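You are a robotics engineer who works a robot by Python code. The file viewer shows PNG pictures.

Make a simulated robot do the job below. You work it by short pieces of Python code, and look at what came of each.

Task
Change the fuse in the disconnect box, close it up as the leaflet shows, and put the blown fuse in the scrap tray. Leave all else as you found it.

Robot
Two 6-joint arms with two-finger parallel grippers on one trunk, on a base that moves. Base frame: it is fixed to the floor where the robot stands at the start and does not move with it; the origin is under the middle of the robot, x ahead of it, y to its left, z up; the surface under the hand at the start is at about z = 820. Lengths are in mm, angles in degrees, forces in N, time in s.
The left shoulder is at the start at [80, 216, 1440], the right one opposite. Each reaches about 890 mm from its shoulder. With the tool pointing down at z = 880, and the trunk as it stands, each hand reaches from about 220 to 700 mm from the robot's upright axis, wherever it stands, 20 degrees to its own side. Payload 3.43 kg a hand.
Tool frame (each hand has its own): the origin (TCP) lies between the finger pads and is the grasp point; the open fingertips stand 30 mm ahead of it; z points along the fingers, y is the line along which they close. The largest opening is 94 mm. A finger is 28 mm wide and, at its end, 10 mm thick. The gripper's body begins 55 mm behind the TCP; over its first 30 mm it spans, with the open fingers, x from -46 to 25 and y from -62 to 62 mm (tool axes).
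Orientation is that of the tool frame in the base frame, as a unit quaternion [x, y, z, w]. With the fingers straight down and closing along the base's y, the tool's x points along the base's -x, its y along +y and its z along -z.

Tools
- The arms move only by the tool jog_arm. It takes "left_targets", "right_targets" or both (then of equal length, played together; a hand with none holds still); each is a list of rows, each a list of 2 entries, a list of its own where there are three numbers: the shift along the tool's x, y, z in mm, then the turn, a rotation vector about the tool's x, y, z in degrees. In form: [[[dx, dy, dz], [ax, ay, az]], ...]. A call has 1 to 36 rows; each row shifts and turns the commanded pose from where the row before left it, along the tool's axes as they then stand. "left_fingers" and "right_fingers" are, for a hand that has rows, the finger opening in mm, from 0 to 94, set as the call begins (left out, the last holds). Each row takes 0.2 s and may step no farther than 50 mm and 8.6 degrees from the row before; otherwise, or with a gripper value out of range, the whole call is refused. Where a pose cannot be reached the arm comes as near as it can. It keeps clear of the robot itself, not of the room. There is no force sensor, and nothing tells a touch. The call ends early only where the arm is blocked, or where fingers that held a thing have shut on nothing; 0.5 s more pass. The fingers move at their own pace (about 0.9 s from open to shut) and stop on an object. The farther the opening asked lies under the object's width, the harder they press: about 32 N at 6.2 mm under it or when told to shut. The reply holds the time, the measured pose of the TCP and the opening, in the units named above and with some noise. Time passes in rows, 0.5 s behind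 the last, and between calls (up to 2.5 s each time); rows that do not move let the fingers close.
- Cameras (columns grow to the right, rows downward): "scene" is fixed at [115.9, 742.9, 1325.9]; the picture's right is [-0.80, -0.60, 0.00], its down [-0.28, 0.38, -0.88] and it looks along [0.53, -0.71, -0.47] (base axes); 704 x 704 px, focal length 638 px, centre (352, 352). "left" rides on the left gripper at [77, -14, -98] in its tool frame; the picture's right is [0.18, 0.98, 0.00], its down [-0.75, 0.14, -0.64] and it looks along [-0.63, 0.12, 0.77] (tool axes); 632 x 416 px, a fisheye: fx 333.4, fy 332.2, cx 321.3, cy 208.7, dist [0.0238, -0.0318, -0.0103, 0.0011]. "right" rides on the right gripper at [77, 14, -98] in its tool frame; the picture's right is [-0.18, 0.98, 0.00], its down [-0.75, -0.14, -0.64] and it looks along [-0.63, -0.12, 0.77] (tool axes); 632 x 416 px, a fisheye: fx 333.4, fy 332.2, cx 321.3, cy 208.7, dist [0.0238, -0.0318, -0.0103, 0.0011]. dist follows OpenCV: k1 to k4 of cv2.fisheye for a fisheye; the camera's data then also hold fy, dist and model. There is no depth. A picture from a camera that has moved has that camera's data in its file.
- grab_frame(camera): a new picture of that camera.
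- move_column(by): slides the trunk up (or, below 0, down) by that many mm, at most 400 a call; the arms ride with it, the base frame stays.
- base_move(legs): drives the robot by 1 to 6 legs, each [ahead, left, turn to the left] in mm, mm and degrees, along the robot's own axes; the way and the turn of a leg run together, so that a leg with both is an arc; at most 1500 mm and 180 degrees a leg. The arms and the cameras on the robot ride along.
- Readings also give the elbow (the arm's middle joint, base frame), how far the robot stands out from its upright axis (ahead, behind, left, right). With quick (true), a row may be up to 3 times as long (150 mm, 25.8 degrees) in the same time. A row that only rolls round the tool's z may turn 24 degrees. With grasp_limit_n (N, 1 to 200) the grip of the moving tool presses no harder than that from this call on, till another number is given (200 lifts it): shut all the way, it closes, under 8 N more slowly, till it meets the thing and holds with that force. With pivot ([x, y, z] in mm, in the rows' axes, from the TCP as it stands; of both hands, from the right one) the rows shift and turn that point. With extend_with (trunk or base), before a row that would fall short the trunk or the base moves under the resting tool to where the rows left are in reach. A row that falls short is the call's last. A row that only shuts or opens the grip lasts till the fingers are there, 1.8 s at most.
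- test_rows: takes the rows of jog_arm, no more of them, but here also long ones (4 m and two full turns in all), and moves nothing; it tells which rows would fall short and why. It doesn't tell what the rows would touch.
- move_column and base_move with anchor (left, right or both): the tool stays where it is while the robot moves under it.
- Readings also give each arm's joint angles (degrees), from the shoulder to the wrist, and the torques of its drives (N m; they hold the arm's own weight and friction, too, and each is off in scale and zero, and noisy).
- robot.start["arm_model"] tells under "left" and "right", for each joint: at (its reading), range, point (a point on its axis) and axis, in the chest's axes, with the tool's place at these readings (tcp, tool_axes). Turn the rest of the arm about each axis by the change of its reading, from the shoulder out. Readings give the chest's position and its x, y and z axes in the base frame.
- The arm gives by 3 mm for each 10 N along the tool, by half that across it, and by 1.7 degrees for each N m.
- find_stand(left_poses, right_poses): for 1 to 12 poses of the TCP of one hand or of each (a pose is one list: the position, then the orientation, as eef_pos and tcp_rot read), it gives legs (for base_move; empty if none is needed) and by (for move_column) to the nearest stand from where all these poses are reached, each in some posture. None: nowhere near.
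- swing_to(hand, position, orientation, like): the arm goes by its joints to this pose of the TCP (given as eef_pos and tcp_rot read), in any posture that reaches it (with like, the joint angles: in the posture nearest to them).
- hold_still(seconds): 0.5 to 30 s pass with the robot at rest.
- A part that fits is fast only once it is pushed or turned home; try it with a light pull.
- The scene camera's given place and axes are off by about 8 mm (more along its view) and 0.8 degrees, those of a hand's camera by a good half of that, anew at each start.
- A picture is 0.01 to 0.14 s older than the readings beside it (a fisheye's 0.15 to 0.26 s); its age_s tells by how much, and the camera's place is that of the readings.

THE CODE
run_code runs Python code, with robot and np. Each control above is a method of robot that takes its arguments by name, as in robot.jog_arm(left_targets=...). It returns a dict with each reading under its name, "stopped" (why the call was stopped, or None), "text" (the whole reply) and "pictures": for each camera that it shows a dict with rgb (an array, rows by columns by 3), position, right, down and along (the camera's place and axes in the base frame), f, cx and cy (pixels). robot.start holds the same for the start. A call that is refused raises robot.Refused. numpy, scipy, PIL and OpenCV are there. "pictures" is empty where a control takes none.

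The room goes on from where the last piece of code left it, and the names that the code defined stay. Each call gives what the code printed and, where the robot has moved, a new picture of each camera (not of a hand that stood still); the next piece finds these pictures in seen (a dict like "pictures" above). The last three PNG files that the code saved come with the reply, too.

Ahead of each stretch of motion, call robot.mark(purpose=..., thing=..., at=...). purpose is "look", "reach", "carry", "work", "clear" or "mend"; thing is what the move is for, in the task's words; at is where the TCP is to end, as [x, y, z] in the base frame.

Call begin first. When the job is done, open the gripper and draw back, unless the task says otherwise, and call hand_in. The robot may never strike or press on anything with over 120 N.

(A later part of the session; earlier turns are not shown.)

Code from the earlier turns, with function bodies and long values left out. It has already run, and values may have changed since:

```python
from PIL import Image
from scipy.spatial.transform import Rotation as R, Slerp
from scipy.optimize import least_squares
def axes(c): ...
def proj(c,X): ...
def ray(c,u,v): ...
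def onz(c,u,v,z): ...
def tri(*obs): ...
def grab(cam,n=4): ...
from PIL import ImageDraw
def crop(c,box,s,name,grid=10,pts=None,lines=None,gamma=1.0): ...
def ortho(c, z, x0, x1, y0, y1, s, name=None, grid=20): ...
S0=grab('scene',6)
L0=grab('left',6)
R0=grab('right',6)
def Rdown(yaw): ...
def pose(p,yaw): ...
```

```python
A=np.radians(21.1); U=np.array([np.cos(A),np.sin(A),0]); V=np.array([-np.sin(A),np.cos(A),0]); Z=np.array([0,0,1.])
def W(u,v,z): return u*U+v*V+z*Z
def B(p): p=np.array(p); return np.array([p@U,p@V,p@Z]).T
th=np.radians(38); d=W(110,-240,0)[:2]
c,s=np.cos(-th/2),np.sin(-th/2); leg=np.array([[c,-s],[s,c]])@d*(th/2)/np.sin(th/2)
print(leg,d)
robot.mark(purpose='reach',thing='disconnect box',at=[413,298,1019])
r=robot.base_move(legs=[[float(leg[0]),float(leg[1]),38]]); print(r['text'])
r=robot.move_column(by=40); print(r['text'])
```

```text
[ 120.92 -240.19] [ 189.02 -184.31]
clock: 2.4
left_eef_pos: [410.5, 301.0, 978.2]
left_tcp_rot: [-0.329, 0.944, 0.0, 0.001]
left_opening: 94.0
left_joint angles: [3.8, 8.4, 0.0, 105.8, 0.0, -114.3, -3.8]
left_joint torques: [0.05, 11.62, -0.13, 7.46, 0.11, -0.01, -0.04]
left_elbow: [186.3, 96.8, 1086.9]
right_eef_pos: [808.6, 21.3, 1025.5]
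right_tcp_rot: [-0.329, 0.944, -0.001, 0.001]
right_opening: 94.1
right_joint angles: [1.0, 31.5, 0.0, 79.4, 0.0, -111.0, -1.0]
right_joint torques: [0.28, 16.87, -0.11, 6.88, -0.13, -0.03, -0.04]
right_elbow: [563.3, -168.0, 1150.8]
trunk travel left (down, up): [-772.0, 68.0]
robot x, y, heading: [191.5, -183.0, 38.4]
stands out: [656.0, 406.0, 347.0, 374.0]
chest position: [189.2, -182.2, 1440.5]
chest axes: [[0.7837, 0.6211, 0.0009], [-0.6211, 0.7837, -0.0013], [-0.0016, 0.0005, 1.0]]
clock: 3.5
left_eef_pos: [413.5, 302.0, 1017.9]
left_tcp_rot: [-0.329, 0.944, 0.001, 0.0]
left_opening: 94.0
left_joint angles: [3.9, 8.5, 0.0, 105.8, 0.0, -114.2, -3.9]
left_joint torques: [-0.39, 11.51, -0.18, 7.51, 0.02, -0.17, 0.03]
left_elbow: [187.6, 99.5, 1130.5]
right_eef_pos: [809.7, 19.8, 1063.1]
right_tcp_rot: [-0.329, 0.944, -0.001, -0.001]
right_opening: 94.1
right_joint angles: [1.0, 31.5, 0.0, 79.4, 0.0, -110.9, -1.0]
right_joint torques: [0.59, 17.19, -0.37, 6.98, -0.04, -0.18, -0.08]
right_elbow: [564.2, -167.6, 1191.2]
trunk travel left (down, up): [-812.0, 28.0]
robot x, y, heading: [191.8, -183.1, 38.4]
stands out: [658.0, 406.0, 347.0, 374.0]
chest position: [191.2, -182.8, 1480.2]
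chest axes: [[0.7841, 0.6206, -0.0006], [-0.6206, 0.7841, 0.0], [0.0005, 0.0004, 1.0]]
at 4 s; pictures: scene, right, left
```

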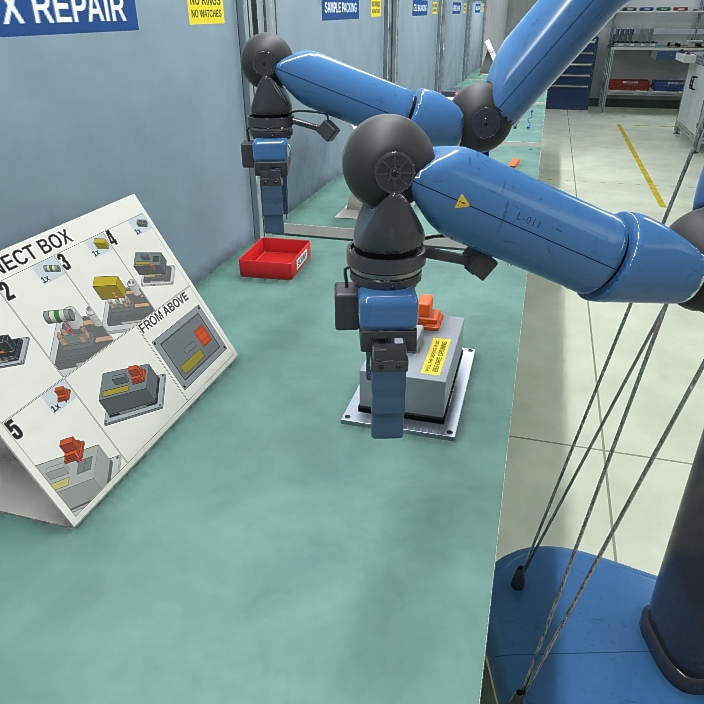

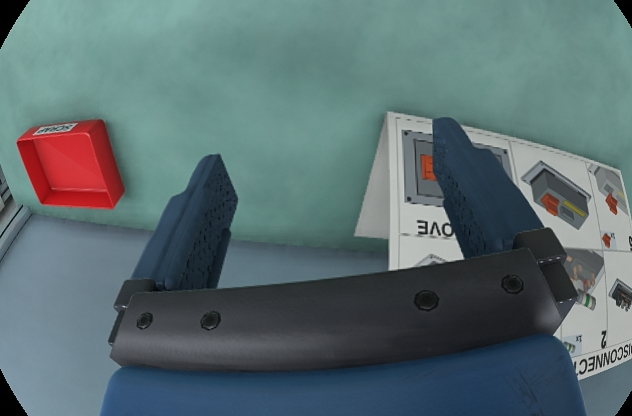

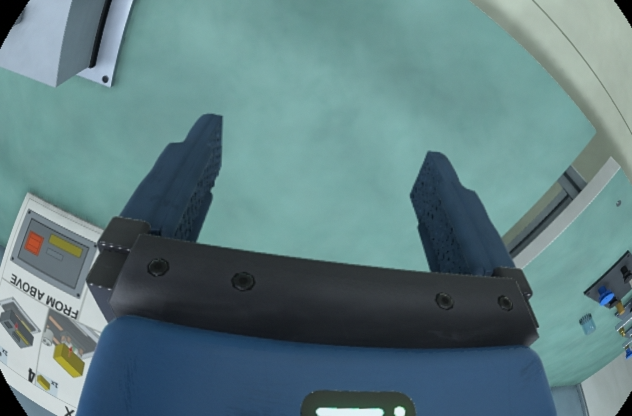

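```python
for i in range(4):
    f=robot.grab_frame(camera='left'); print(list(f.keys()),f['pictures']['left']['position'],f['pictures']['left']['along']*100,f['pictures']['left']['rgb'][100,300])
S1=grab('scene',6);L1=grab('left',6);R1=grab('right',6)
Image.fromarray(R1['rgb'][100:400,380:632][::-1,::-1]).resize((1008,1200),Image.BICUBIC).save('a.png')
Image.fromarray(L1['rgb'][180:416,0:130][::-1,::-1]).resize((650,1180),Image.BICUBIC).save('b.png')
crop(L1,(0,0,150,100),7,'c.png')
```

```text
['stopped', 'text', 'taken', 'pictures'] [ 360.3  242.6 1113.7] [ 42.13  48.42 -76.69] [139 189 186]
['stopped', 'text', 'taken', 'pictures'] [ 360.3  242.6 1113.7] [ 42.13  48.42 -76.69] [135 185 181]
['stopped', 'text', 'taken', 'pictures'] [ 360.3  242.6 1113.7] [ 42.13  48.42 -76.69] [140 191 187]
['stopped', 'text', 'taken', 'pictures'] [ 360.3  242.6 1113.7] [ 42.13  48.42 -76.69] [132 182 177]
at 4 s; pictures: a.png, b.png, c.png
```

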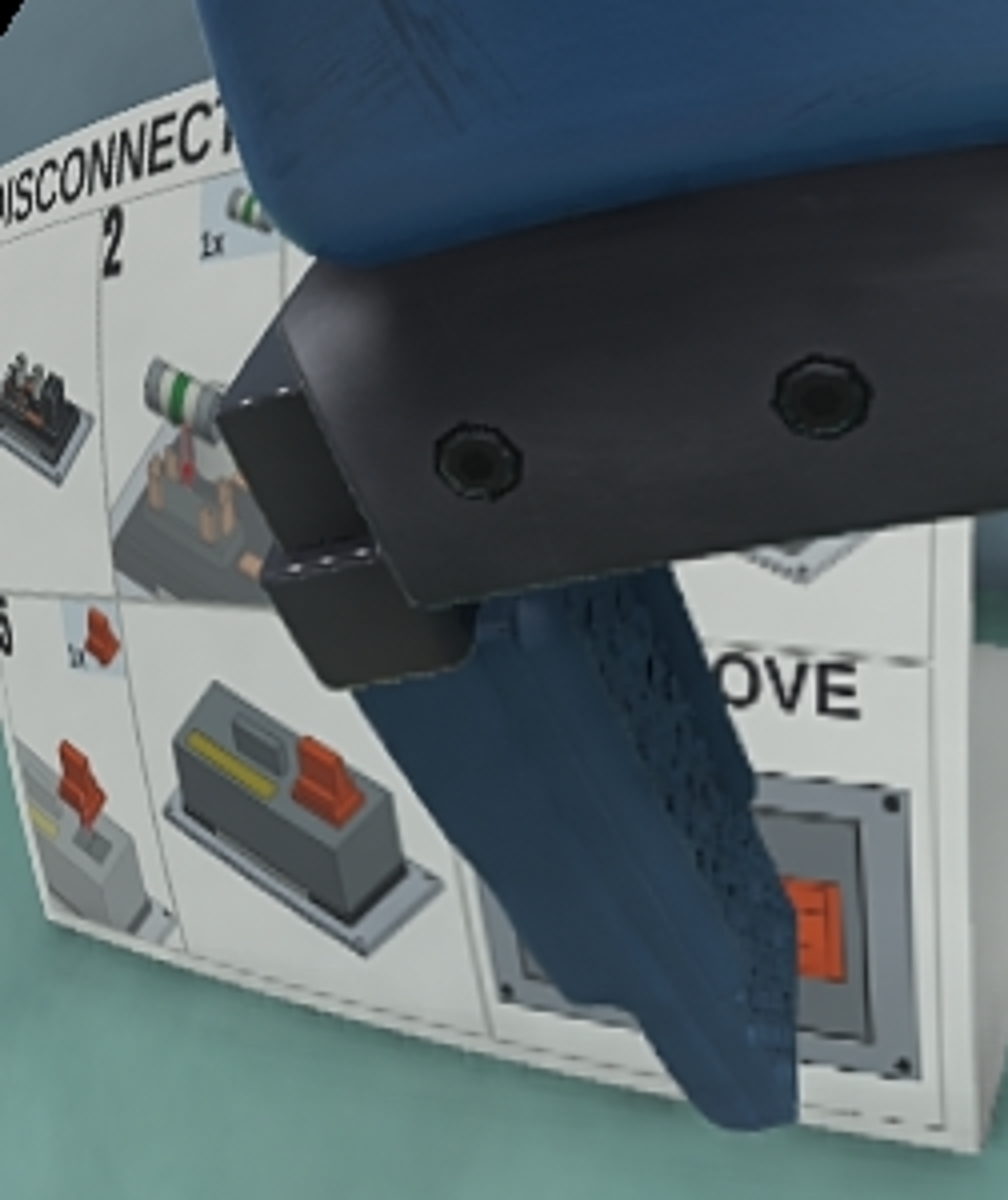

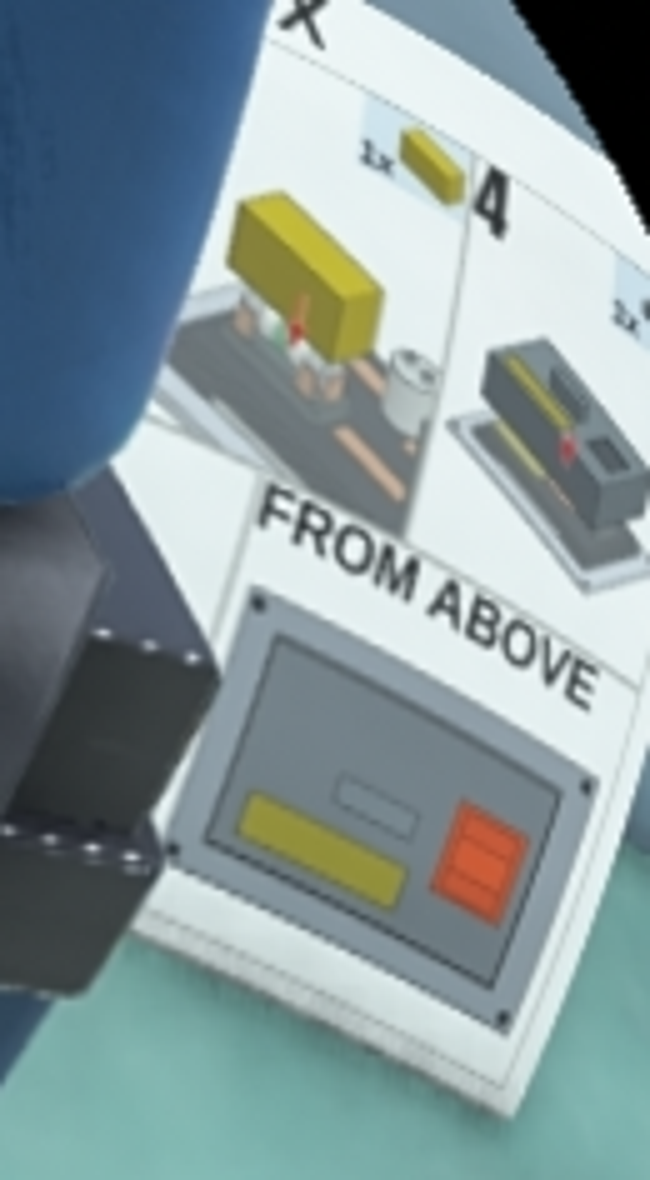

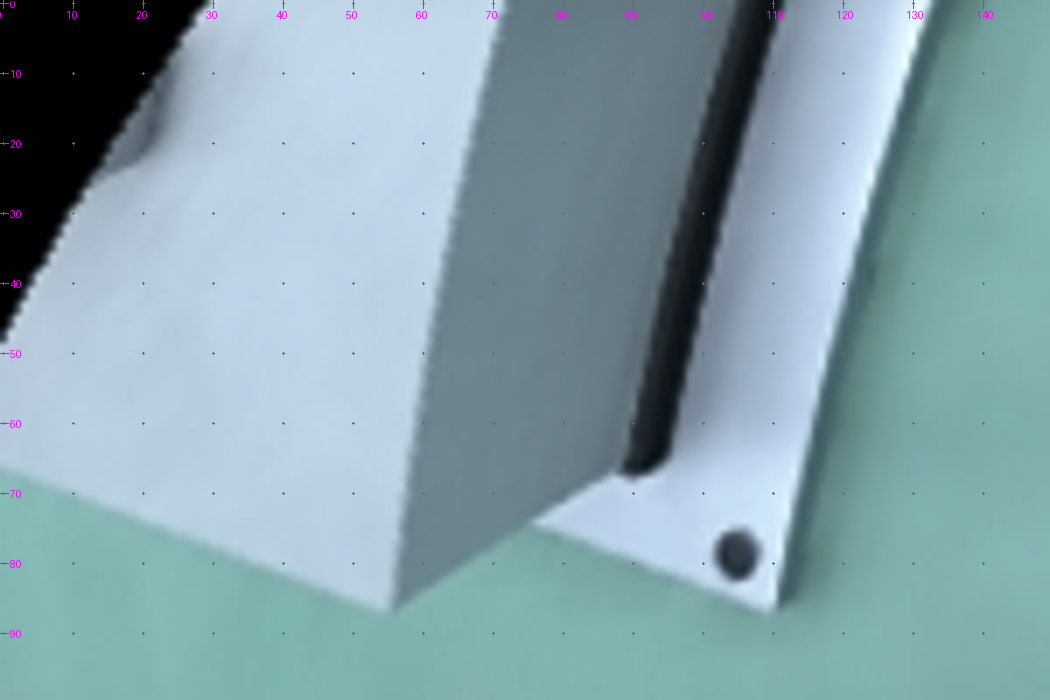

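```python
CMD={'left':[np.array([411.8,300.8,1019.2]),Rdown(38.4)],'right':[np.array([809.3,19.9,1065.]),Rdown(38.4)]}
LOG=[]
def path(hand,wps,step=40,astep=7.5,n=None,blend=0,ease=True):
    p0,r0=CMD[hand]; Ps=[p0]+[np.array(w[0],float) for w in wps]; Rs=[r0]
    for w in wps: Rs.append(w[1] if w[1] is not None else Rs[-1])
    cost=[max(np.linalg.norm(Ps[i+1]-Ps[i])/step,np.degrees((Rs[i].inv()*Rs[i+1]).magnitude())/astep,1e-3) for i in range(len(wps))]
    s=np.r_[0,np.cumsum(cost)]; T=s[-1]
    N=n or int(np.ceil(T+(1.4 if ease else 0)-1e-6))
    w=np.ones(N)
    if ease and N>=4: w[0]=w[-1]=.45; w[1]=w[-2]=.85
    elif ease and N==3: w[0]=w[-1]=.6
    t=np.minimum(np.cumsum(w)/w.sum()*T,T); t[-1]=T
    Ps=np.array(Ps); f=lambda t:np.stack([np.interp(t,s,Ps[:,k]) for k in range(3)],-1)
    pts=[]
    for ti in t:
        h=min(blend,ti,T-ti); pts.append(f(np.linspace(ti-h,ti+h,9)).mean(0))
    return np.array(pts),Slerp(s,R.concatenate(Rs))(t)
def torows(hand,pts,rots):
    p,r=CMD[hand]; rows=[]
    for i in range(len(pts)):
        rows.append([[float(x) for x in r.inv().apply(pts[i]-p)],[float(x) for x in (r.inv()*rots[i]).as_rotvec(degrees=True)]]); p,r=pts[i],rots[i]
    return rows
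def rep(r,hands=('left','right')):
    print('t',r['clock'],'stopped',r['stopped'],'chest',r['chest position'])
    for h in hands:
        e=np.array(r[h+'_eef_pos'])-CMD[h][0]; er=(R.from_quat(r[h+'_tcp_rot'])*CMD[h][1].inv()).as_rotvec(degrees=True)
        print(h,'cmd',B(CMD[h][0]),'err',B(e),'rot',B(er),'open',r[h+'_opening'],'q',r[h+'_joint angles'],'tq',r[h+'_joint torques'])
def go(left=None,right=None,lf=None,rf=None,test=False,step=40,astep=7.5,blend=0,ease=True,n=None,**kw):
    hs={h:w for h,w in (('left',left),('right',right)) if w is not None}
    N=n or max(len(path(h,w,step,astep,None,blend,ease)[0]) for h,w in hs.items())
    pp={h:path(h,w,step,astep,N,blend,ease) for h,w in hs.items()}
    a={h+'_targets':torows(h,*pp[h]) for h in hs}
    if test:
        t=robot.test_rows(**a); print(N,t['text']); return t
    if lf is not None: a['left_fingers']=lf
    if rf is not None: a['right_fingers']=rf
    r=robot.jog_arm(**a,**kw)
    for h in hs: CMD[h]=[pp[h][0][-1],pp[h][1][-1]]
    LOG.append((r,{h:list(CMD[h]) for h in CMD}))
    rep(r)
    if r['stopped']: print(r['text'])
    return r
RL=Rdown(-68.9); RR=Rdown(111.1)
t=go(left=[(W(517,-110,1025),RL)],right=[(W(530,-440,1005),RR)],test=True)
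print(t)
```

```text
16 right hand would fall short: row 6, 8 (row 6: joint 5 at its end (1 is at the shoulder); short by 10.0 mm and 3.0 degrees; another posture of the arm reaches the last pose; with extend_with the robot looks for a place from which the rows are in reach)
{'stopped': None, 'text': 'right hand would fall short: row 6, 8 (row 6: joint 5 at its end (1 is at the shoulder); short by 10.0 mm and 3.0 degrees; another posture of the arm reaches the last pose; with extend_with the robot looks for a place from which the rows are in reach)', 'right hand would fall short': 'row 6, 8 (row 6: joint 5 at its end (1 is at the shoulder); short by 10.0 mm and 3.0 degrees; another posture of the arm reaches the last pose; with extend_with the robot looks for a place from which the rows are in reach)', 'pictures': {}}
at 4 s; pictures: scene
```

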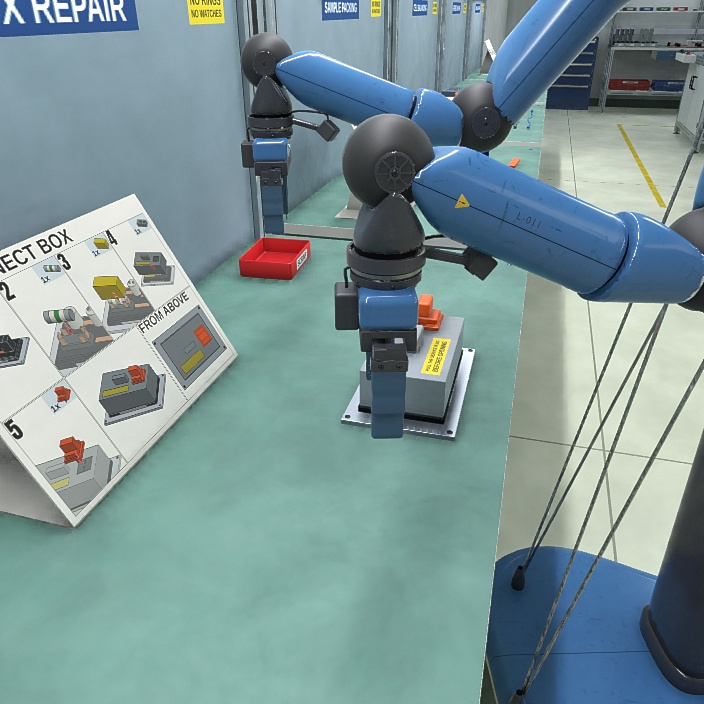

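```python
SH={'left':np.array([191,-182.8,0])+R.from_euler('z',38.4,degrees=True).apply([79.6,215.6,0]),'right':np.array([191,-182.8,0])+R.from_euler('z',38.4,degrees=True).apply([79.6,-215.6,0])}
print({h:B(SH[h]) for h in SH})
def zmax(h,p,chest=1480):
    r=np.linalg.norm((np.array(p)-SH[h])[:2]); return chest-np.sqrt(364.3**2-(r-303.5)**2)+100.8-205
print(zmax('right',W(530,-440,0)),zmax('right',W(520,-182,0)),zmax('left',W(517,-251,0)),zmax('left',W(517,-110,0)))
wl=[(W(517,-110,1012),RL)]; wr=[(W(650,-360,1010),Rdown(75)),(W(530,-440,990),RR)]
t=go(left=wl,right=wr,test=True,blend=1)
```

```text
{'left': array([124.27,  -9.79,   0.  ]), 'right': array([ 252.5 , -421.48,    0.  ])}
1012.3853204016079 1015.7579141638321 1047.2535128707361 1026.0162810182794
16 every row is in reach
at 4 s; pictures: scene
```

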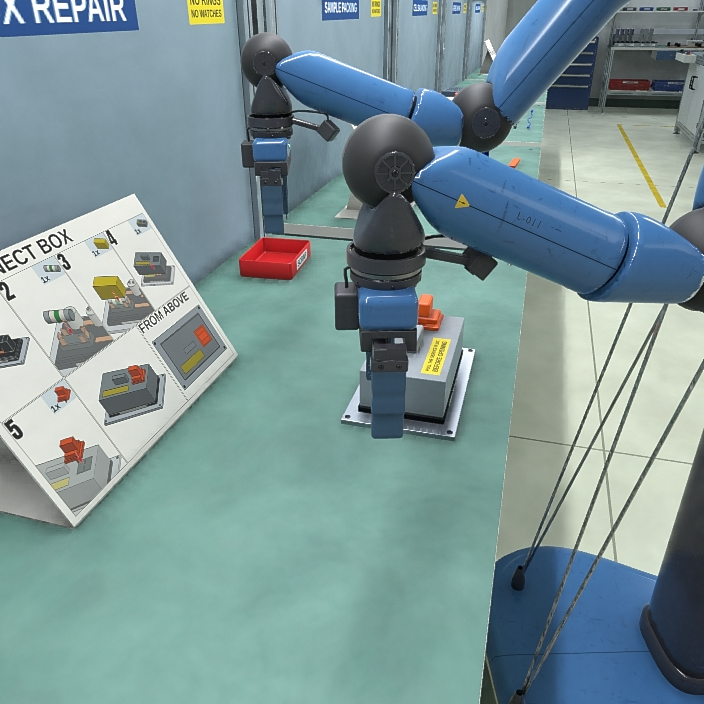

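```python
robot.mark(purpose='reach',thing='service plug',at=W(517,-110,1012).tolist())
r=go(left=wl,right=wr,blend=1,lf=44,rf=44)
def snap(h,n=5):
    c=grab(h,n)
    if h!='scene': c['cmd']=list(CMD[h]); c['hand']=h
    return c
S2=snap('scene');L2=snap('left');R2=snap('right')
crop(L2,(150,20,500,280),3.5,'a.png'); crop(R2,(150,60,500,300),3.5,'b.png')
```

```text
t 7.1 stopped None chest [191.6, -182.0, 1479.3]
left cmd [ 517. -110. 1012.] err [-1.59 -0.13  0.4 ] rot [-0.12 -0.22 -0.  ] open 44.4 q [-31.6, 9.4, 0.0, 103.4, 0.1, -112.5, -75.6] tq [0.31, 11.58, -0.33, 7.65, 0.09, 0.02, 0.01]
right cmd [ 530. -440.  990.] err [-1.57 -1.11 -0.5 ] rot [ 0.13 -0.19 -0.07] open 44.0 q [21.4, -11.1, 0.0, 121.8, 0.1, -110.7, -94.1] tq [-0.09, 4.35, -0.44, 6.72, -0.13, -0.11, 0.07]
at 7 s; pictures: scene, right, left, a.png, b.png
```

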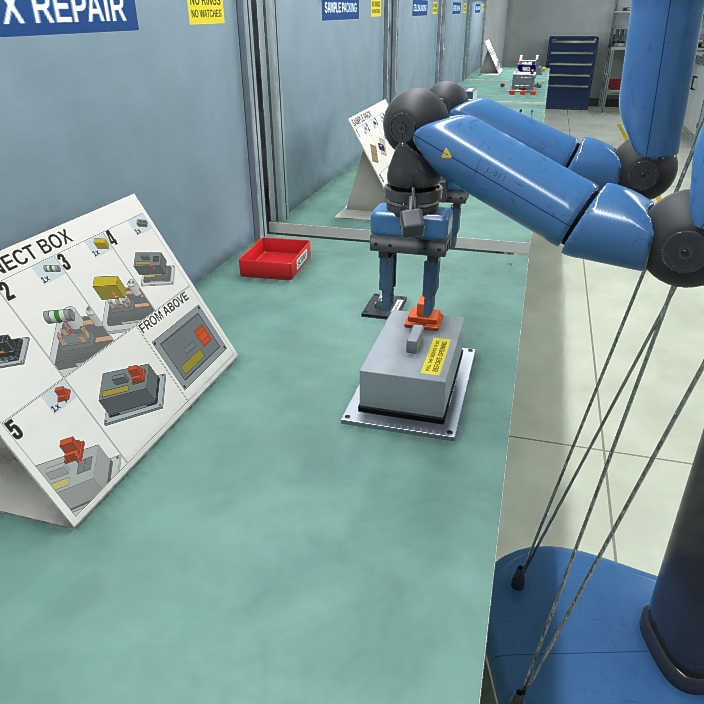

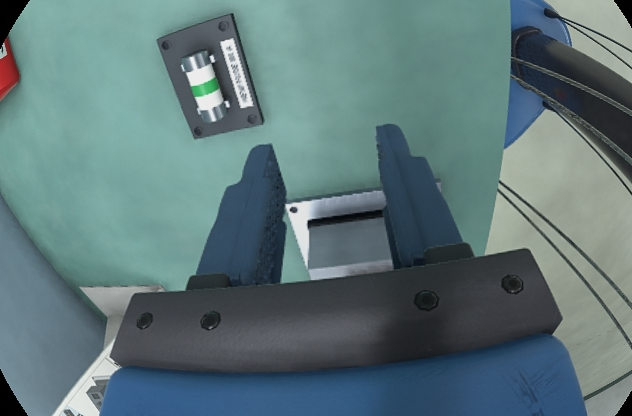

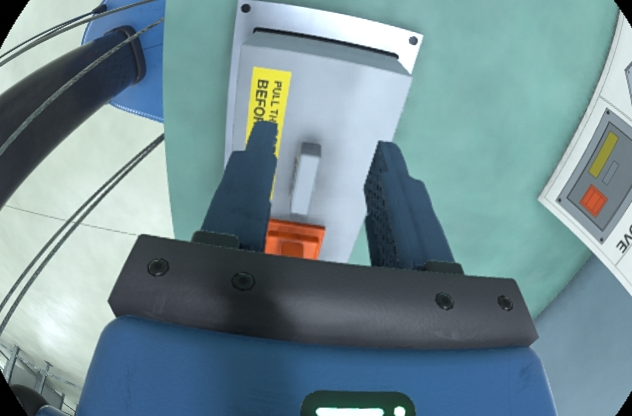

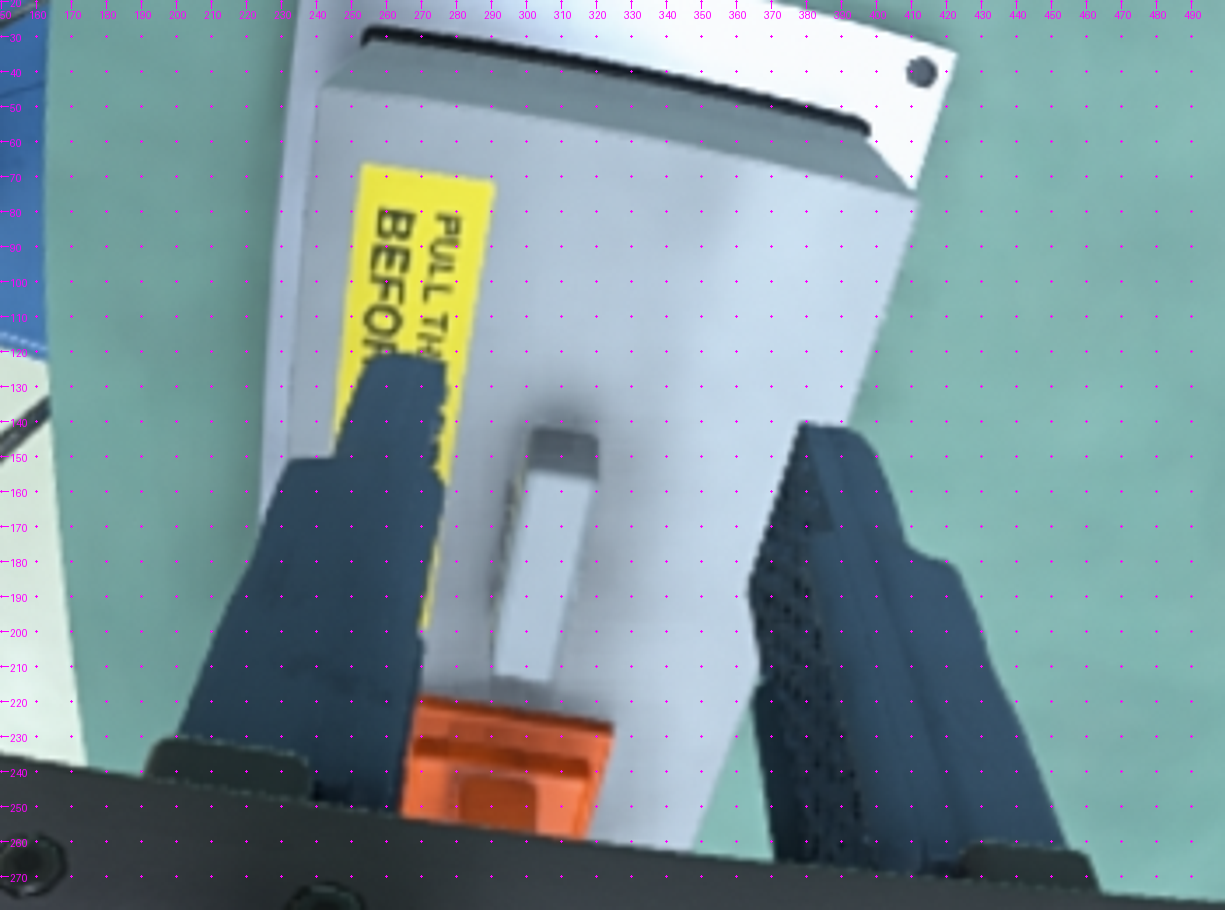

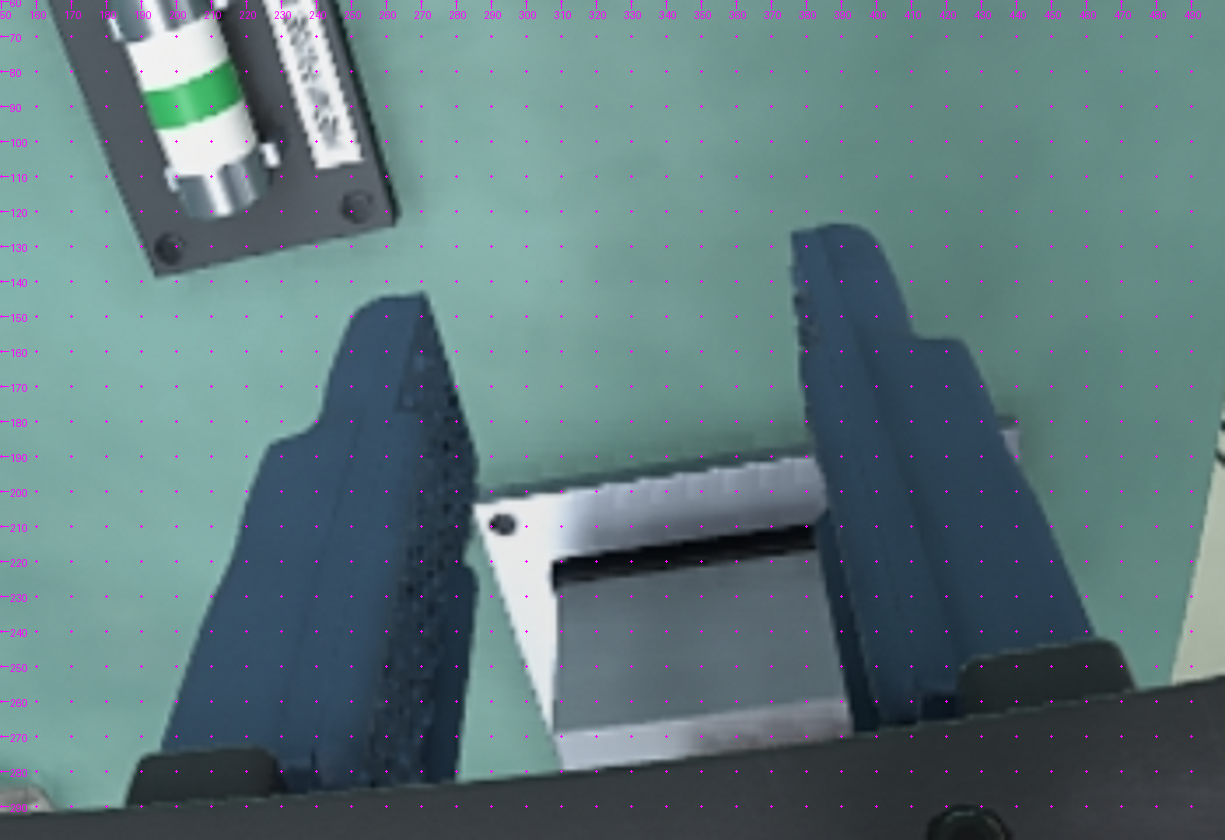

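```python
robot.mark(purpose='reach',thing='service plug',at=W(518,-247,988).tolist())
r=go(left=[(W(518,-247,988),RL)])
S3=snap('scene');L3=snap('left')
crop(L3,(200,0,450,220),5,'a.png'); crop(S2,(335,285,485,445),7,'b.png'); crop(R2,(140,0,280,150),7,'c.png')
```

```text
t 8.7 stopped None chest [191.5, -181.6, 1479.3]
left cmd [ 518. -247.  988.] err [-0.31 -3.89  0.5 ] rot [-0.12 -0.22  0.09] open 44.4 q [-48.9, 17.3, 0.0, 88.2, 0.0, -105.2, -58.3] tq [0.5, 14.23, -0.06, 7.93, 0.11, 0.03, -0.05]
right cmd [ 530. -440.  990.] err [ 0.58 -0.54  0.9 ] rot [ 0.06 -0.09 -0.16] open 44.0 q [21.3, -11.0, 0.0, 121.7, 0.0, -110.7, -93.8] tq [0.95, 3.34, 0.19, 6.58, -0.07, -0.07, 0.04]
at 9 s; pictures: scene, left, a.png, b.png, c.png
```

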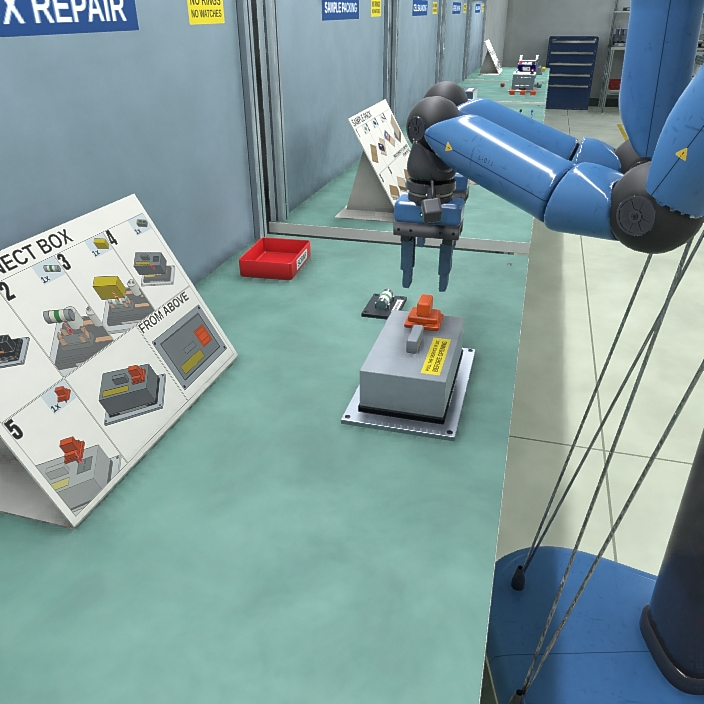

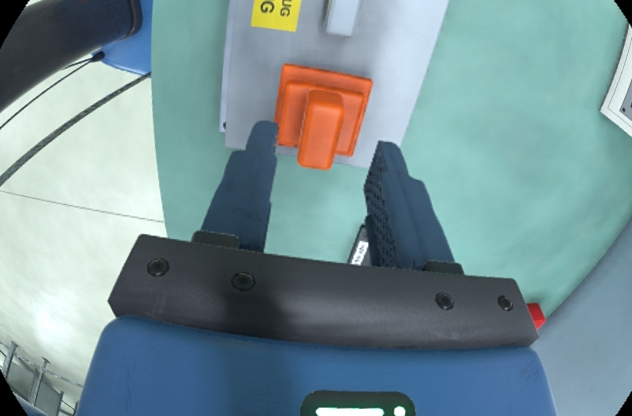

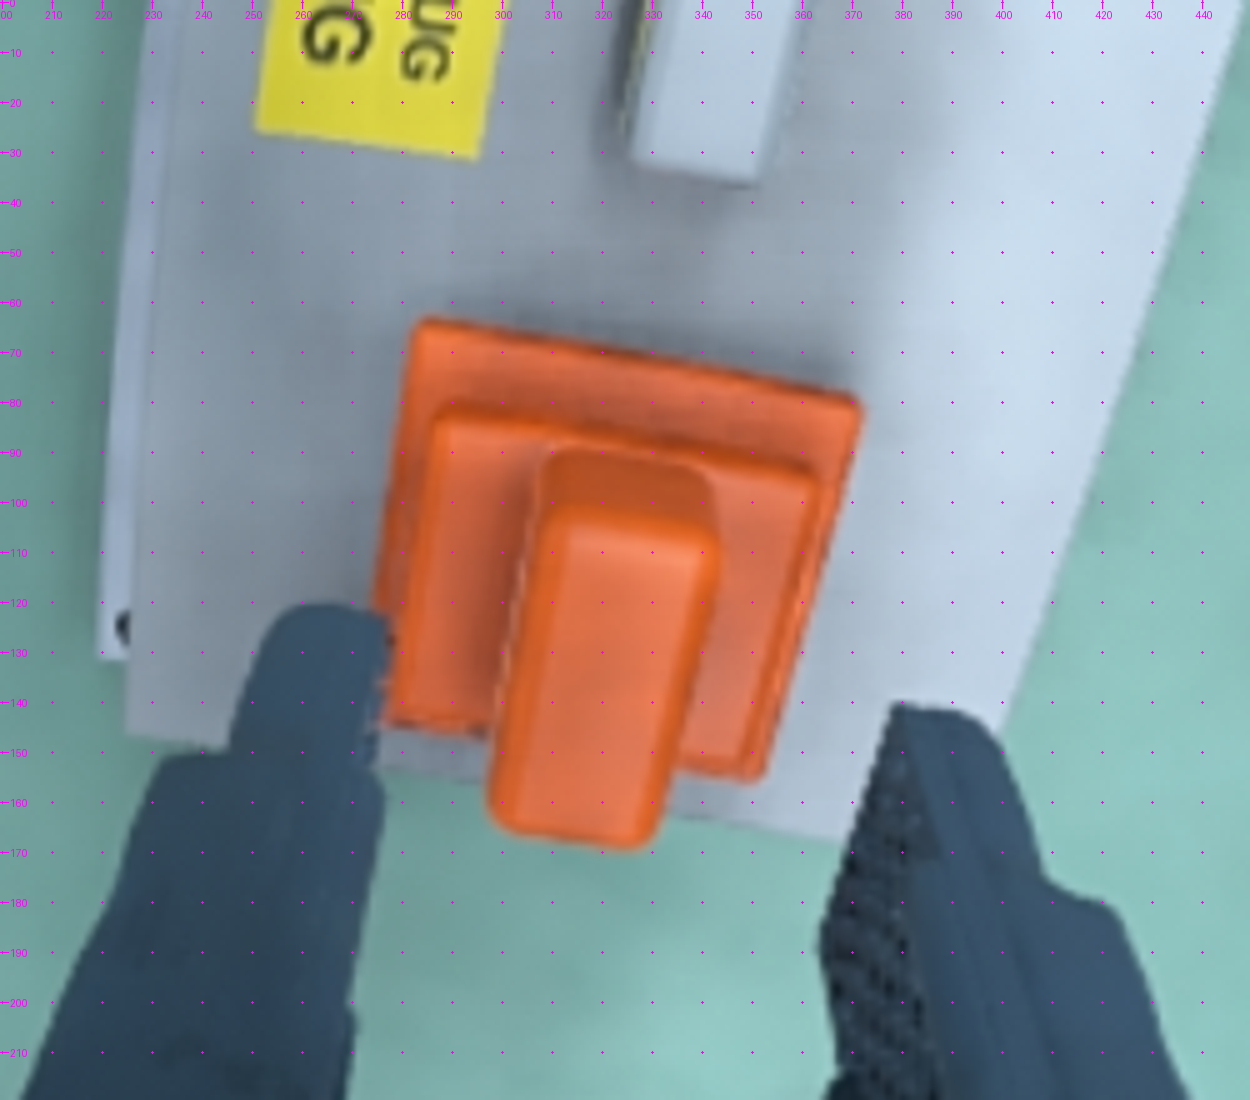

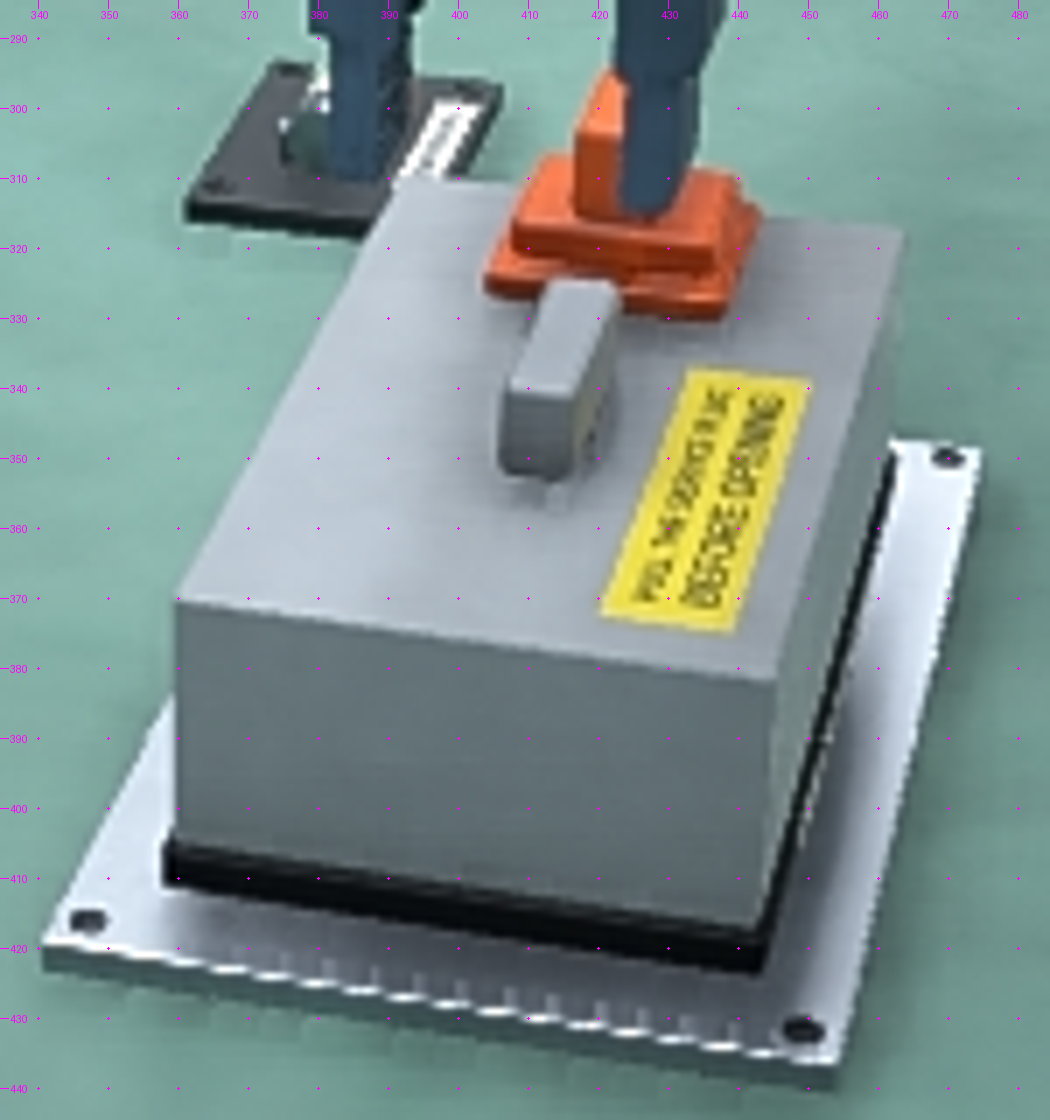

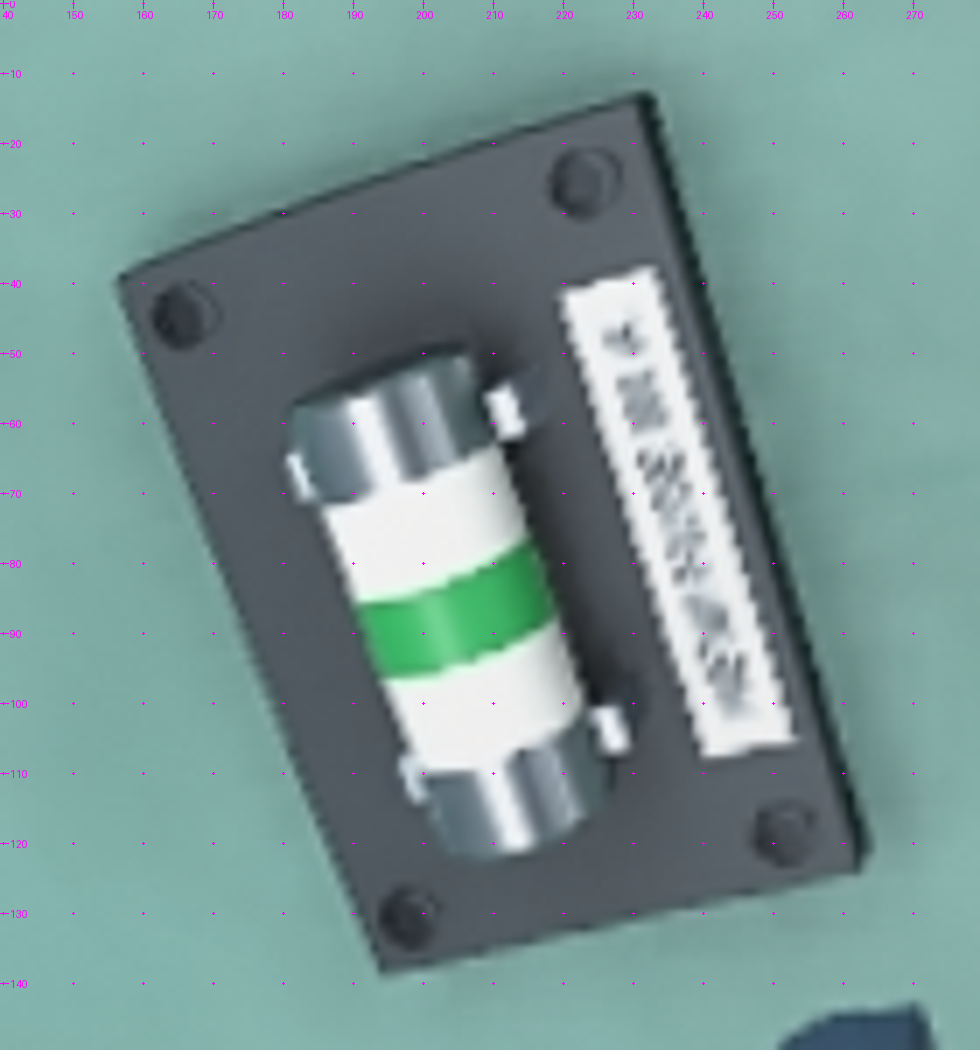

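```python
def tiles(items,name,h=12,s=10,cols=5,gamma=1.0):
    ims=[]
    for c,u,v in items:
        u0,v0=int(round(u)),int(round(v))
        crop(c,(u0-h,v0-h,u0+h,v0+h),s,'/tmp/t.png',5,gamma=gamma); im=Image.open('/tmp/t.png').copy(); d=ImageDraw.Draw(im)
        x,y=(u-u0+h+.5)*s,(v-v0+h+.5)*s; d.line([x-6,y,x+6,y],fill=(255,0,0)); d.line([x,y-6,x,y+6],fill=(255,0,0)); ims.append(im)
    w=2*h*s+4; o=Image.new('RGB',(w*cols,w*(-(-len(ims)//cols))))
    for i,im in enumerate(ims): o.paste(im,((i%cols)*w,(i//cols)*w))
    o.save(name)
tiles([(L1,221.7,115.5),(L1,428,151),(L3,277.7,123),(L3,378,140),(R0,218,153),(R0,432.5,119),(R2,270.7,143.3),(R2,375.7,126),(L2,245.3,8),(L2,412.8,40.2),(R2,293.2,209.2),(L2,241.5,44)],'a.png',cols=4)
tiles([(L1,158,267),(L1,243,281),(L1,444,300.5),(L1,505,302.5),(R0,144,320.5),(R0,210,320),(R0,426,300),(R0,512,284)],'b.png',h=17,s=8,cols=4,gamma=.5)
```

```text
at 9 s; pictures: a.png, t.png, b.png
```

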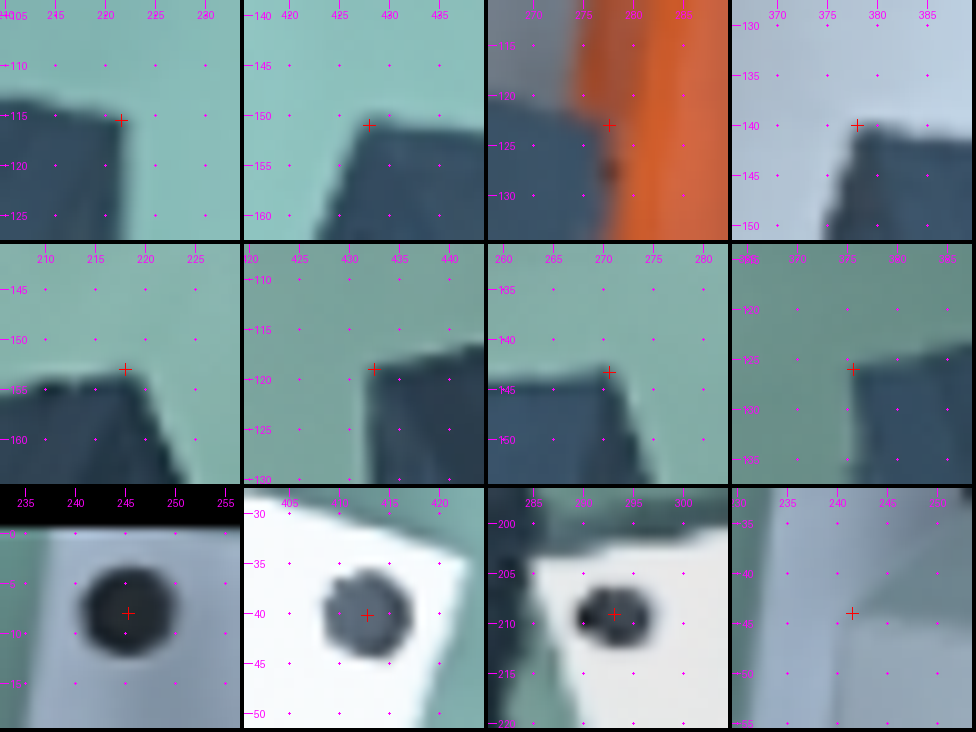

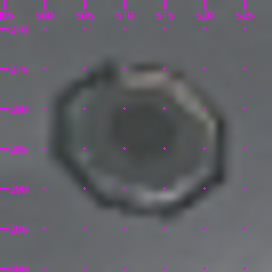

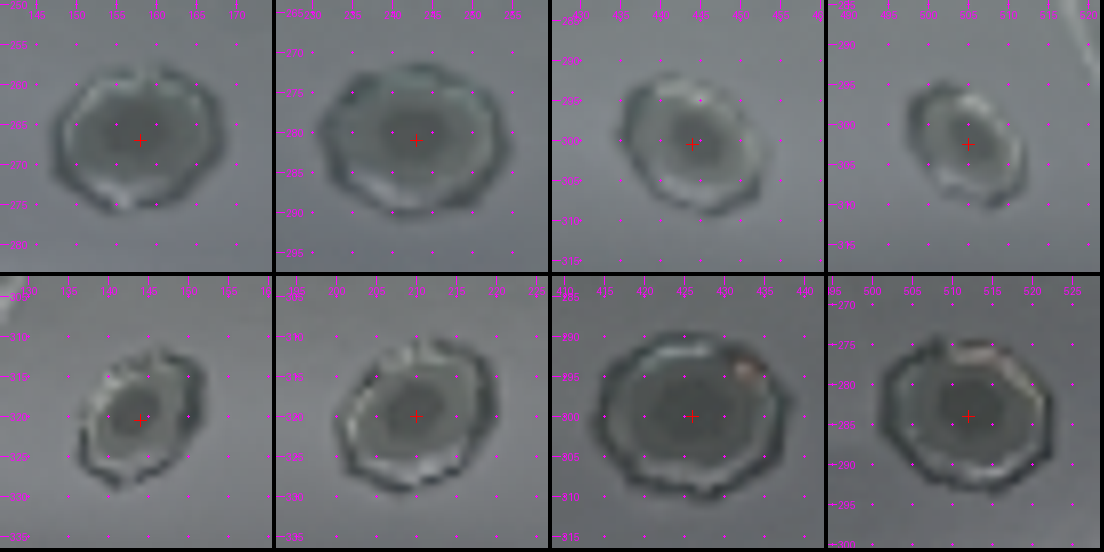

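```python
def orth(M):
    u,s,vt=np.linalg.svd(M); return u@vt
def nom(sg):
    al=np.array([-.631,.1172*sg,.7669]); al/=np.linalg.norm(al); ri=np.cross([0,0,-1.],al); ri/=np.linalg.norm(ri); 
    return np.array([77,-14*sg,-98.]),np.array([ri,np.cross(al,ri),al])
NOM={'left':nom(1),'right':nom(-1),'scene':(np.array(S0['position']),orth(axes(S0)))}
print(NOM['left'][1])
L0.update(cmd=[np.array([473.4,241.9,979.2]),Rdown(0)],hand='left');R0.update(cmd=[np.array([610.5,-225.2,1025]),Rdown(0)],hand='right')
L1.update(cmd=[np.array([411.8,300.8,1019.2]),Rdown(38.4)],hand='left');R1.update(cmd=[np.array([809.3,19.9,1065.]),Rdown(38.4)],hand='right')
VIEWS=dict(S=S0,L0=L0,L1=L1,L2=L2,L3=L3,R0=R0,R1=R1,R2=R2)
PAR={}  # name: (init, sigma)
def par(n,v,s): PAR[n]=(np.atleast_1d(np.array(v,float)),np.ones(np.size(v))*s)
par('left',np.zeros(6),np.array([3,3,3,.5,.5,.5]));par('right',np.zeros(6),np.array([3,3,3,.5,.5,.5]));par('scene',np.zeros(6),np.array([8,8,8,.8,.8,.8]))
par('box',[520,-182,0],50);par('scr',[72,115,827],50);par('pl',[80,122,826],50);par('lid',[62,100,895],50);par('lab',[-54,-28,88,-20],50)
par('hd',[7,24,-24,915,0],50);par('tip',[11,30],np.array([4,.7]));par('gs',[25.5,21,38,-61],np.array([1.5,10,10,10]))
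par('sp',[620,-452,0],50);par('sps',[26,43,827],50);par('spl',[35,50,826],50);par('tr',[897,-593,0,55,72,858],50)
def loc(o,a,b,z):
    c,s=np.cos(np.radians(o[2])),np.sin(np.radians(o[2])); return W(o[0]+a*c-b*s,o[1]+a*s+b*c,z)
def C(k,a,b,o='box'): return lambda p:loc(p[o],a*p[k][0],b*p[k][1],p[k][2])
def LB(i,j): return lambda p:loc(p['box'],p['lab'][i],p['lab'][j],p['lid'][2])
def HD(a,j): return lambda p:loc(p['box'],p['hd'][4]+a*p['hd'][0],p['hd'][j],p['hd'][3])
def TR(a,b): return lambda p:loc(p['tr'],a*p['tr'][3],b*p['tr'][4],p['tr'][5])
OBS=[]
def ob(f,sig=.5,**kw):
    for k,uv in kw.items(): OBS.append((k,f,np.array(uv,float),sig))
ob(C('scr',-1,1),S=(449.2,431.6),L0=(150.3,18),L2=(245.3,8))
ob(C('scr',1,1),S=(347,416),L1=(104.8,78.8),L2=(412.8,40.2))
ob(C('scr',-1,-1),S=(470,349.8))
ob(C('scr',1,-1),R0=(482.8,94.6),R2=(293.3,209.5))
ob(C('pl',-1,1),.8,S=(454.3,436.3),L0=(157,6.3));ob(C('pl',1,1),.8,S=(340,419.3),L1=(110.3,87.2),L2=(423,34.5))
ob(C('pl',-1,-1),.8,S=(474.7,348.5),L3=(218.8,131.2));ob(C('pl',1,-1),.8,R0=(478,103.8),R2=(284.7,203.6))
ob(C('lid',-1,1),.7,S=(445.2,381.7),L0=(92.5,63),L2=(241.3,44))
ob(C('lid',1,1),.7,S=(359.4,370.3),L1=(55.7,87),L2=(412,74.7))
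ob(C('lid',-1,-1),.7,S=(463.5,317.5),L3=(224.6,146.2))
ob(C('lid',1,-1),.8,S=(391,310),R0=(528,103.5),L0=(23,230.5),R2=(307.3,268.7))
ob(LB(0,2),S=(439.2,374.8),L0=(82.7,84),L2=(253,66.3));ob(LB(1,2),S=(420,372.4),L0=(96.3,116),L2=(291,71.7))
ob(LB(0,3),S=(450.5,338.7),L0=(8.5,128.8),L3=(250.3,25.7));ob(LB(1,3),S=(432.8,337.2),L0=(19.5,153),L3=(295.3,31.5))
ob(HD(-1,1),1,S=(416.3,340.7),L0=(49.5,165.3),L2=(299.5,153.7));ob(HD(1,1),1,S=(406.7,339.8),L0=(57.5,180),L2=(320,156.8))
ob(HD(-1,2),1,S=(423,324.7),L0=(18.3,179.5),R0=(601.5,7),L2=(290.5,212.3),L3=(325.3,32));ob(HD(1,2),1,S=(413.5,324),L0=(24.5,192.5),R0=(605.5,22.5),L2=(308,214.8),L3=(352,36.3))
ob(C('sps',-1,1,'sp'),1,R0=(394.3,148.3),R2=(251.6,118.5));ob(C('sps',1,1,'sp'),1,R0=(413,184),R2=(198,130.4),S=(365.2,311))
ob(C('sps',-1,-1,'sp'),1,R0=(324.2,183.3),R2=(223,25.4),S=(401,297.6));ob(C('sps',1,-1,'sp'),1,R0=(347.3,214),R2=(166,44.5))
ob(C('spl',-1,1,'sp'),.8,R0=(397.8,138.3),R2=(262.5,124));ob(C('spl',1,1,'sp'),.8,R0=(421.8,185),R2=(193.8,138.7),S=(360.7,313.3))
ob(C('spl',-1,-1,'sp'),.8,R0=(314.5,180.3),R2=(230.3,12.8),S=(406.2,296.8));ob(C('spl',1,-1,'sp'),.8,R0=(344.7,220),R2=(156,39),S=(373.7,293.3))
ob(TR(-1,1),1.5,S=(290.5,263),L0=(58,330.5));ob(TR(1,1),1.5,S=(237.5,259));ob(TR(-1,-1),1.5,S=(310,239.7),L0=(28,327.5));ob(TR(1,-1),1.5,S=(261,236.7),L0=(58,354))
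GOBS=[]
def TIP(y): return lambda p:np.array([p['tip'][0],y,p['tip'][1]])
def GS(sg,i): return lambda p:np.array([p['gs'][0],sg*p['gs'][i],p['gs'][3]])
for h,f,uv in [('left',TIP(-47),(222,115.3)),('left',TIP(47),(427.3,150.7)),('left',TIP(-22.2),(277.7,122.8)),('left',TIP(22.2),(378,140)),
 ('right',TIP(-47),(219,153)),('right',TIP(47),(432,119)),('right',TIP(-22),(271,143.3)),('right',TIP(22),(375.5,126)),
 ('left',GS(-1,2),(157.8,266.8)),('left',GS(-1,1),(243,281)),('left',GS(1,1),(444,300.5)),('left',GS(1,2),(505,302.5)),
 ('right',GS(-1,2),(144,320.2)),('right',GS(-1,1),(210,319.8)),('right',GS(1,1),(426,300)),('right',GS(1,2),(512,284))]: GOBS.append((h,f,np.array(uv),.6))
def mount(h,p):
    return NOM[h][0]+p[h][:3],R.from_rotvec(p[h][3:],degrees=True).apply(NOM[h][1])
def cam(c,p=None,dv=None,tool=False):
    p=p or SOL; h=c.get('hand','scene'); pos,ax=mount(h,p)
    if h!='scene' and not tool:
        t,r=c['cmd']
        if dv is not None: t=t+dv[:3]; r=R.from_rotvec(dv[3:],degrees=True)*r
        pos=t+r.apply(pos); ax=r.apply(ax)
    o=dict(c); o.update(position=pos,right=ax[0],down=ax[1],along=ax[2]); return o
def solve(show=1.5):
    global SOL,CV
    for k in VIEWS:
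        if k!='S' and 'v'+k not in PAR: par('v'+k,np.zeros(6),np.array([.7,.7,.7,.15,.15,.15]))
    names=list(PAR); ix=np.cumsum([0]+[len(PAR[n][0]) for n in names]); x0=np.concatenate([PAR[n][0] for n in names]); sg=np.concatenate([PAR[n][1] for n in names])
    un=lambda x:{n:x[ix[i]:ix[i+1]] for i,n in enumerate(names)}
    def res(x):
        p=un(x); cv={k:cam(VIEWS[k],p,p.get('v'+k)) for k in VIEWS}; ct={'left':cam(L0,p,tool=True),'right':cam(R0,p,tool=True)}
        return np.concatenate([(proj(cv[k],f(p))[0]-uv)/s for k,f,uv,s in OBS]+[(proj(ct[h],f(p))[0]-uv)/s for h,f,uv,s in GOBS]+[(x-x0)/sg])
    o=least_squares(res,x0,loss='soft_l1',f_scale=2,x_scale=np.minimum(sg,1)); SOL=un(o.x); sd=un(np.sqrt(np.diag(np.linalg.inv(o.jac.T@o.jac))))
    CV={k:cam(VIEWS[k],SOL,SOL.get('v'+k)) for k in VIEWS}
    for n in names: print(n,SOL[n],'+-',sd[n]) if n[0]!='v' else print(n,SOL[n])
    rr=o.fun[:2*len(OBS+GOBS)].reshape(-1,2); print('rms',rr.std())
    for (k,f,uv,s),e in zip(OBS+GOBS,rr):
        if np.abs(e).max()>show: print(k,uv,e*s)
solve()
```

```text
[[ 0.18  0.98  0.  ]
 [-0.75  0.14 -0.64]
 [-0.63  0.12  0.77]]
left [-0.71 -1.89 -3.14 -0.2   0.55 -0.3 ] +- [0.83 0.39 0.77 0.12 0.16 0.14]
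right [-0.36 -2.6   2.22  0.1   0.26 -0.03] +- [0.86 0.31 0.77 0.1  0.17 0.14]
scene [ 3.31  1.07 -0.46  0.32 -0.25 -0.3 ] +- [2.84 2.76 3.7  0.19 0.18 0.15]
box [ 516.26 -186.2    -0.14] +- [0.53 0.53 0.13]
scr [ 71.78 121.42 825.51] +- [0.32 0.45 1.3 ]
pl [ 79.35 129.44 824.46] +- [0.42 0.52 1.34]
lid [ 58.68 104.19 892.26] +- [0.28 0.39 1.06]
lab [-48.76 -22.69  89.2  -20.53] +- [0.29 0.27 0.4  0.44]
hd [  6.92  39.2  -14.07 913.7   -0.15] +- [0.21 0.68 0.51 1.09 0.32]
tip [14.   30.05] +- [0.7  0.67]
gs [ 24.71  21.01  38.31 -62.36] +- [0.84 0.3  0.54 0.89]
sp [ 625.47 -455.81    0.01] +- [0.91 0.78 0.27]
sps [ 25.85  41.77 825.99] +- [0.39 0.41 1.7 ]
spl [ 33.64  49.62 824.46] +- [0.34 0.39 1.66]
tr [ 911.04 -613.75    3.61   58.56   77.9   859.29] +- [ 7.58 14.38  1.43  1.65  4.24  5.59]
vL0 [ 0.34  0.05 -0.22  0.03 -0.08 -0.03]
vL1 [-0.2  -0.24 -0.1  -0.02  0.04 -0.06]
vL2 [-0.72  1.19  0.13  0.21  0.14  0.02]
vL3 [ 0.2  -2.82  0.08 -0.08 -0.04  0.06]
vR0 [-0.05  0.42 -0.33  0.07  0.05  0.01]
vR1 [ 0. -0.  0. -0. -0. -0.]
vR2 [ 0.35  0.13  0.47  0.07 -0.04 -0.07]
rms 0.4221698217421443
right [271.  143.3] [ 1.01 -0.5 ]
right [375.5 126. ] [-0.94  0.23]
at 9 s; pictures: none, as the robot has not moved
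```

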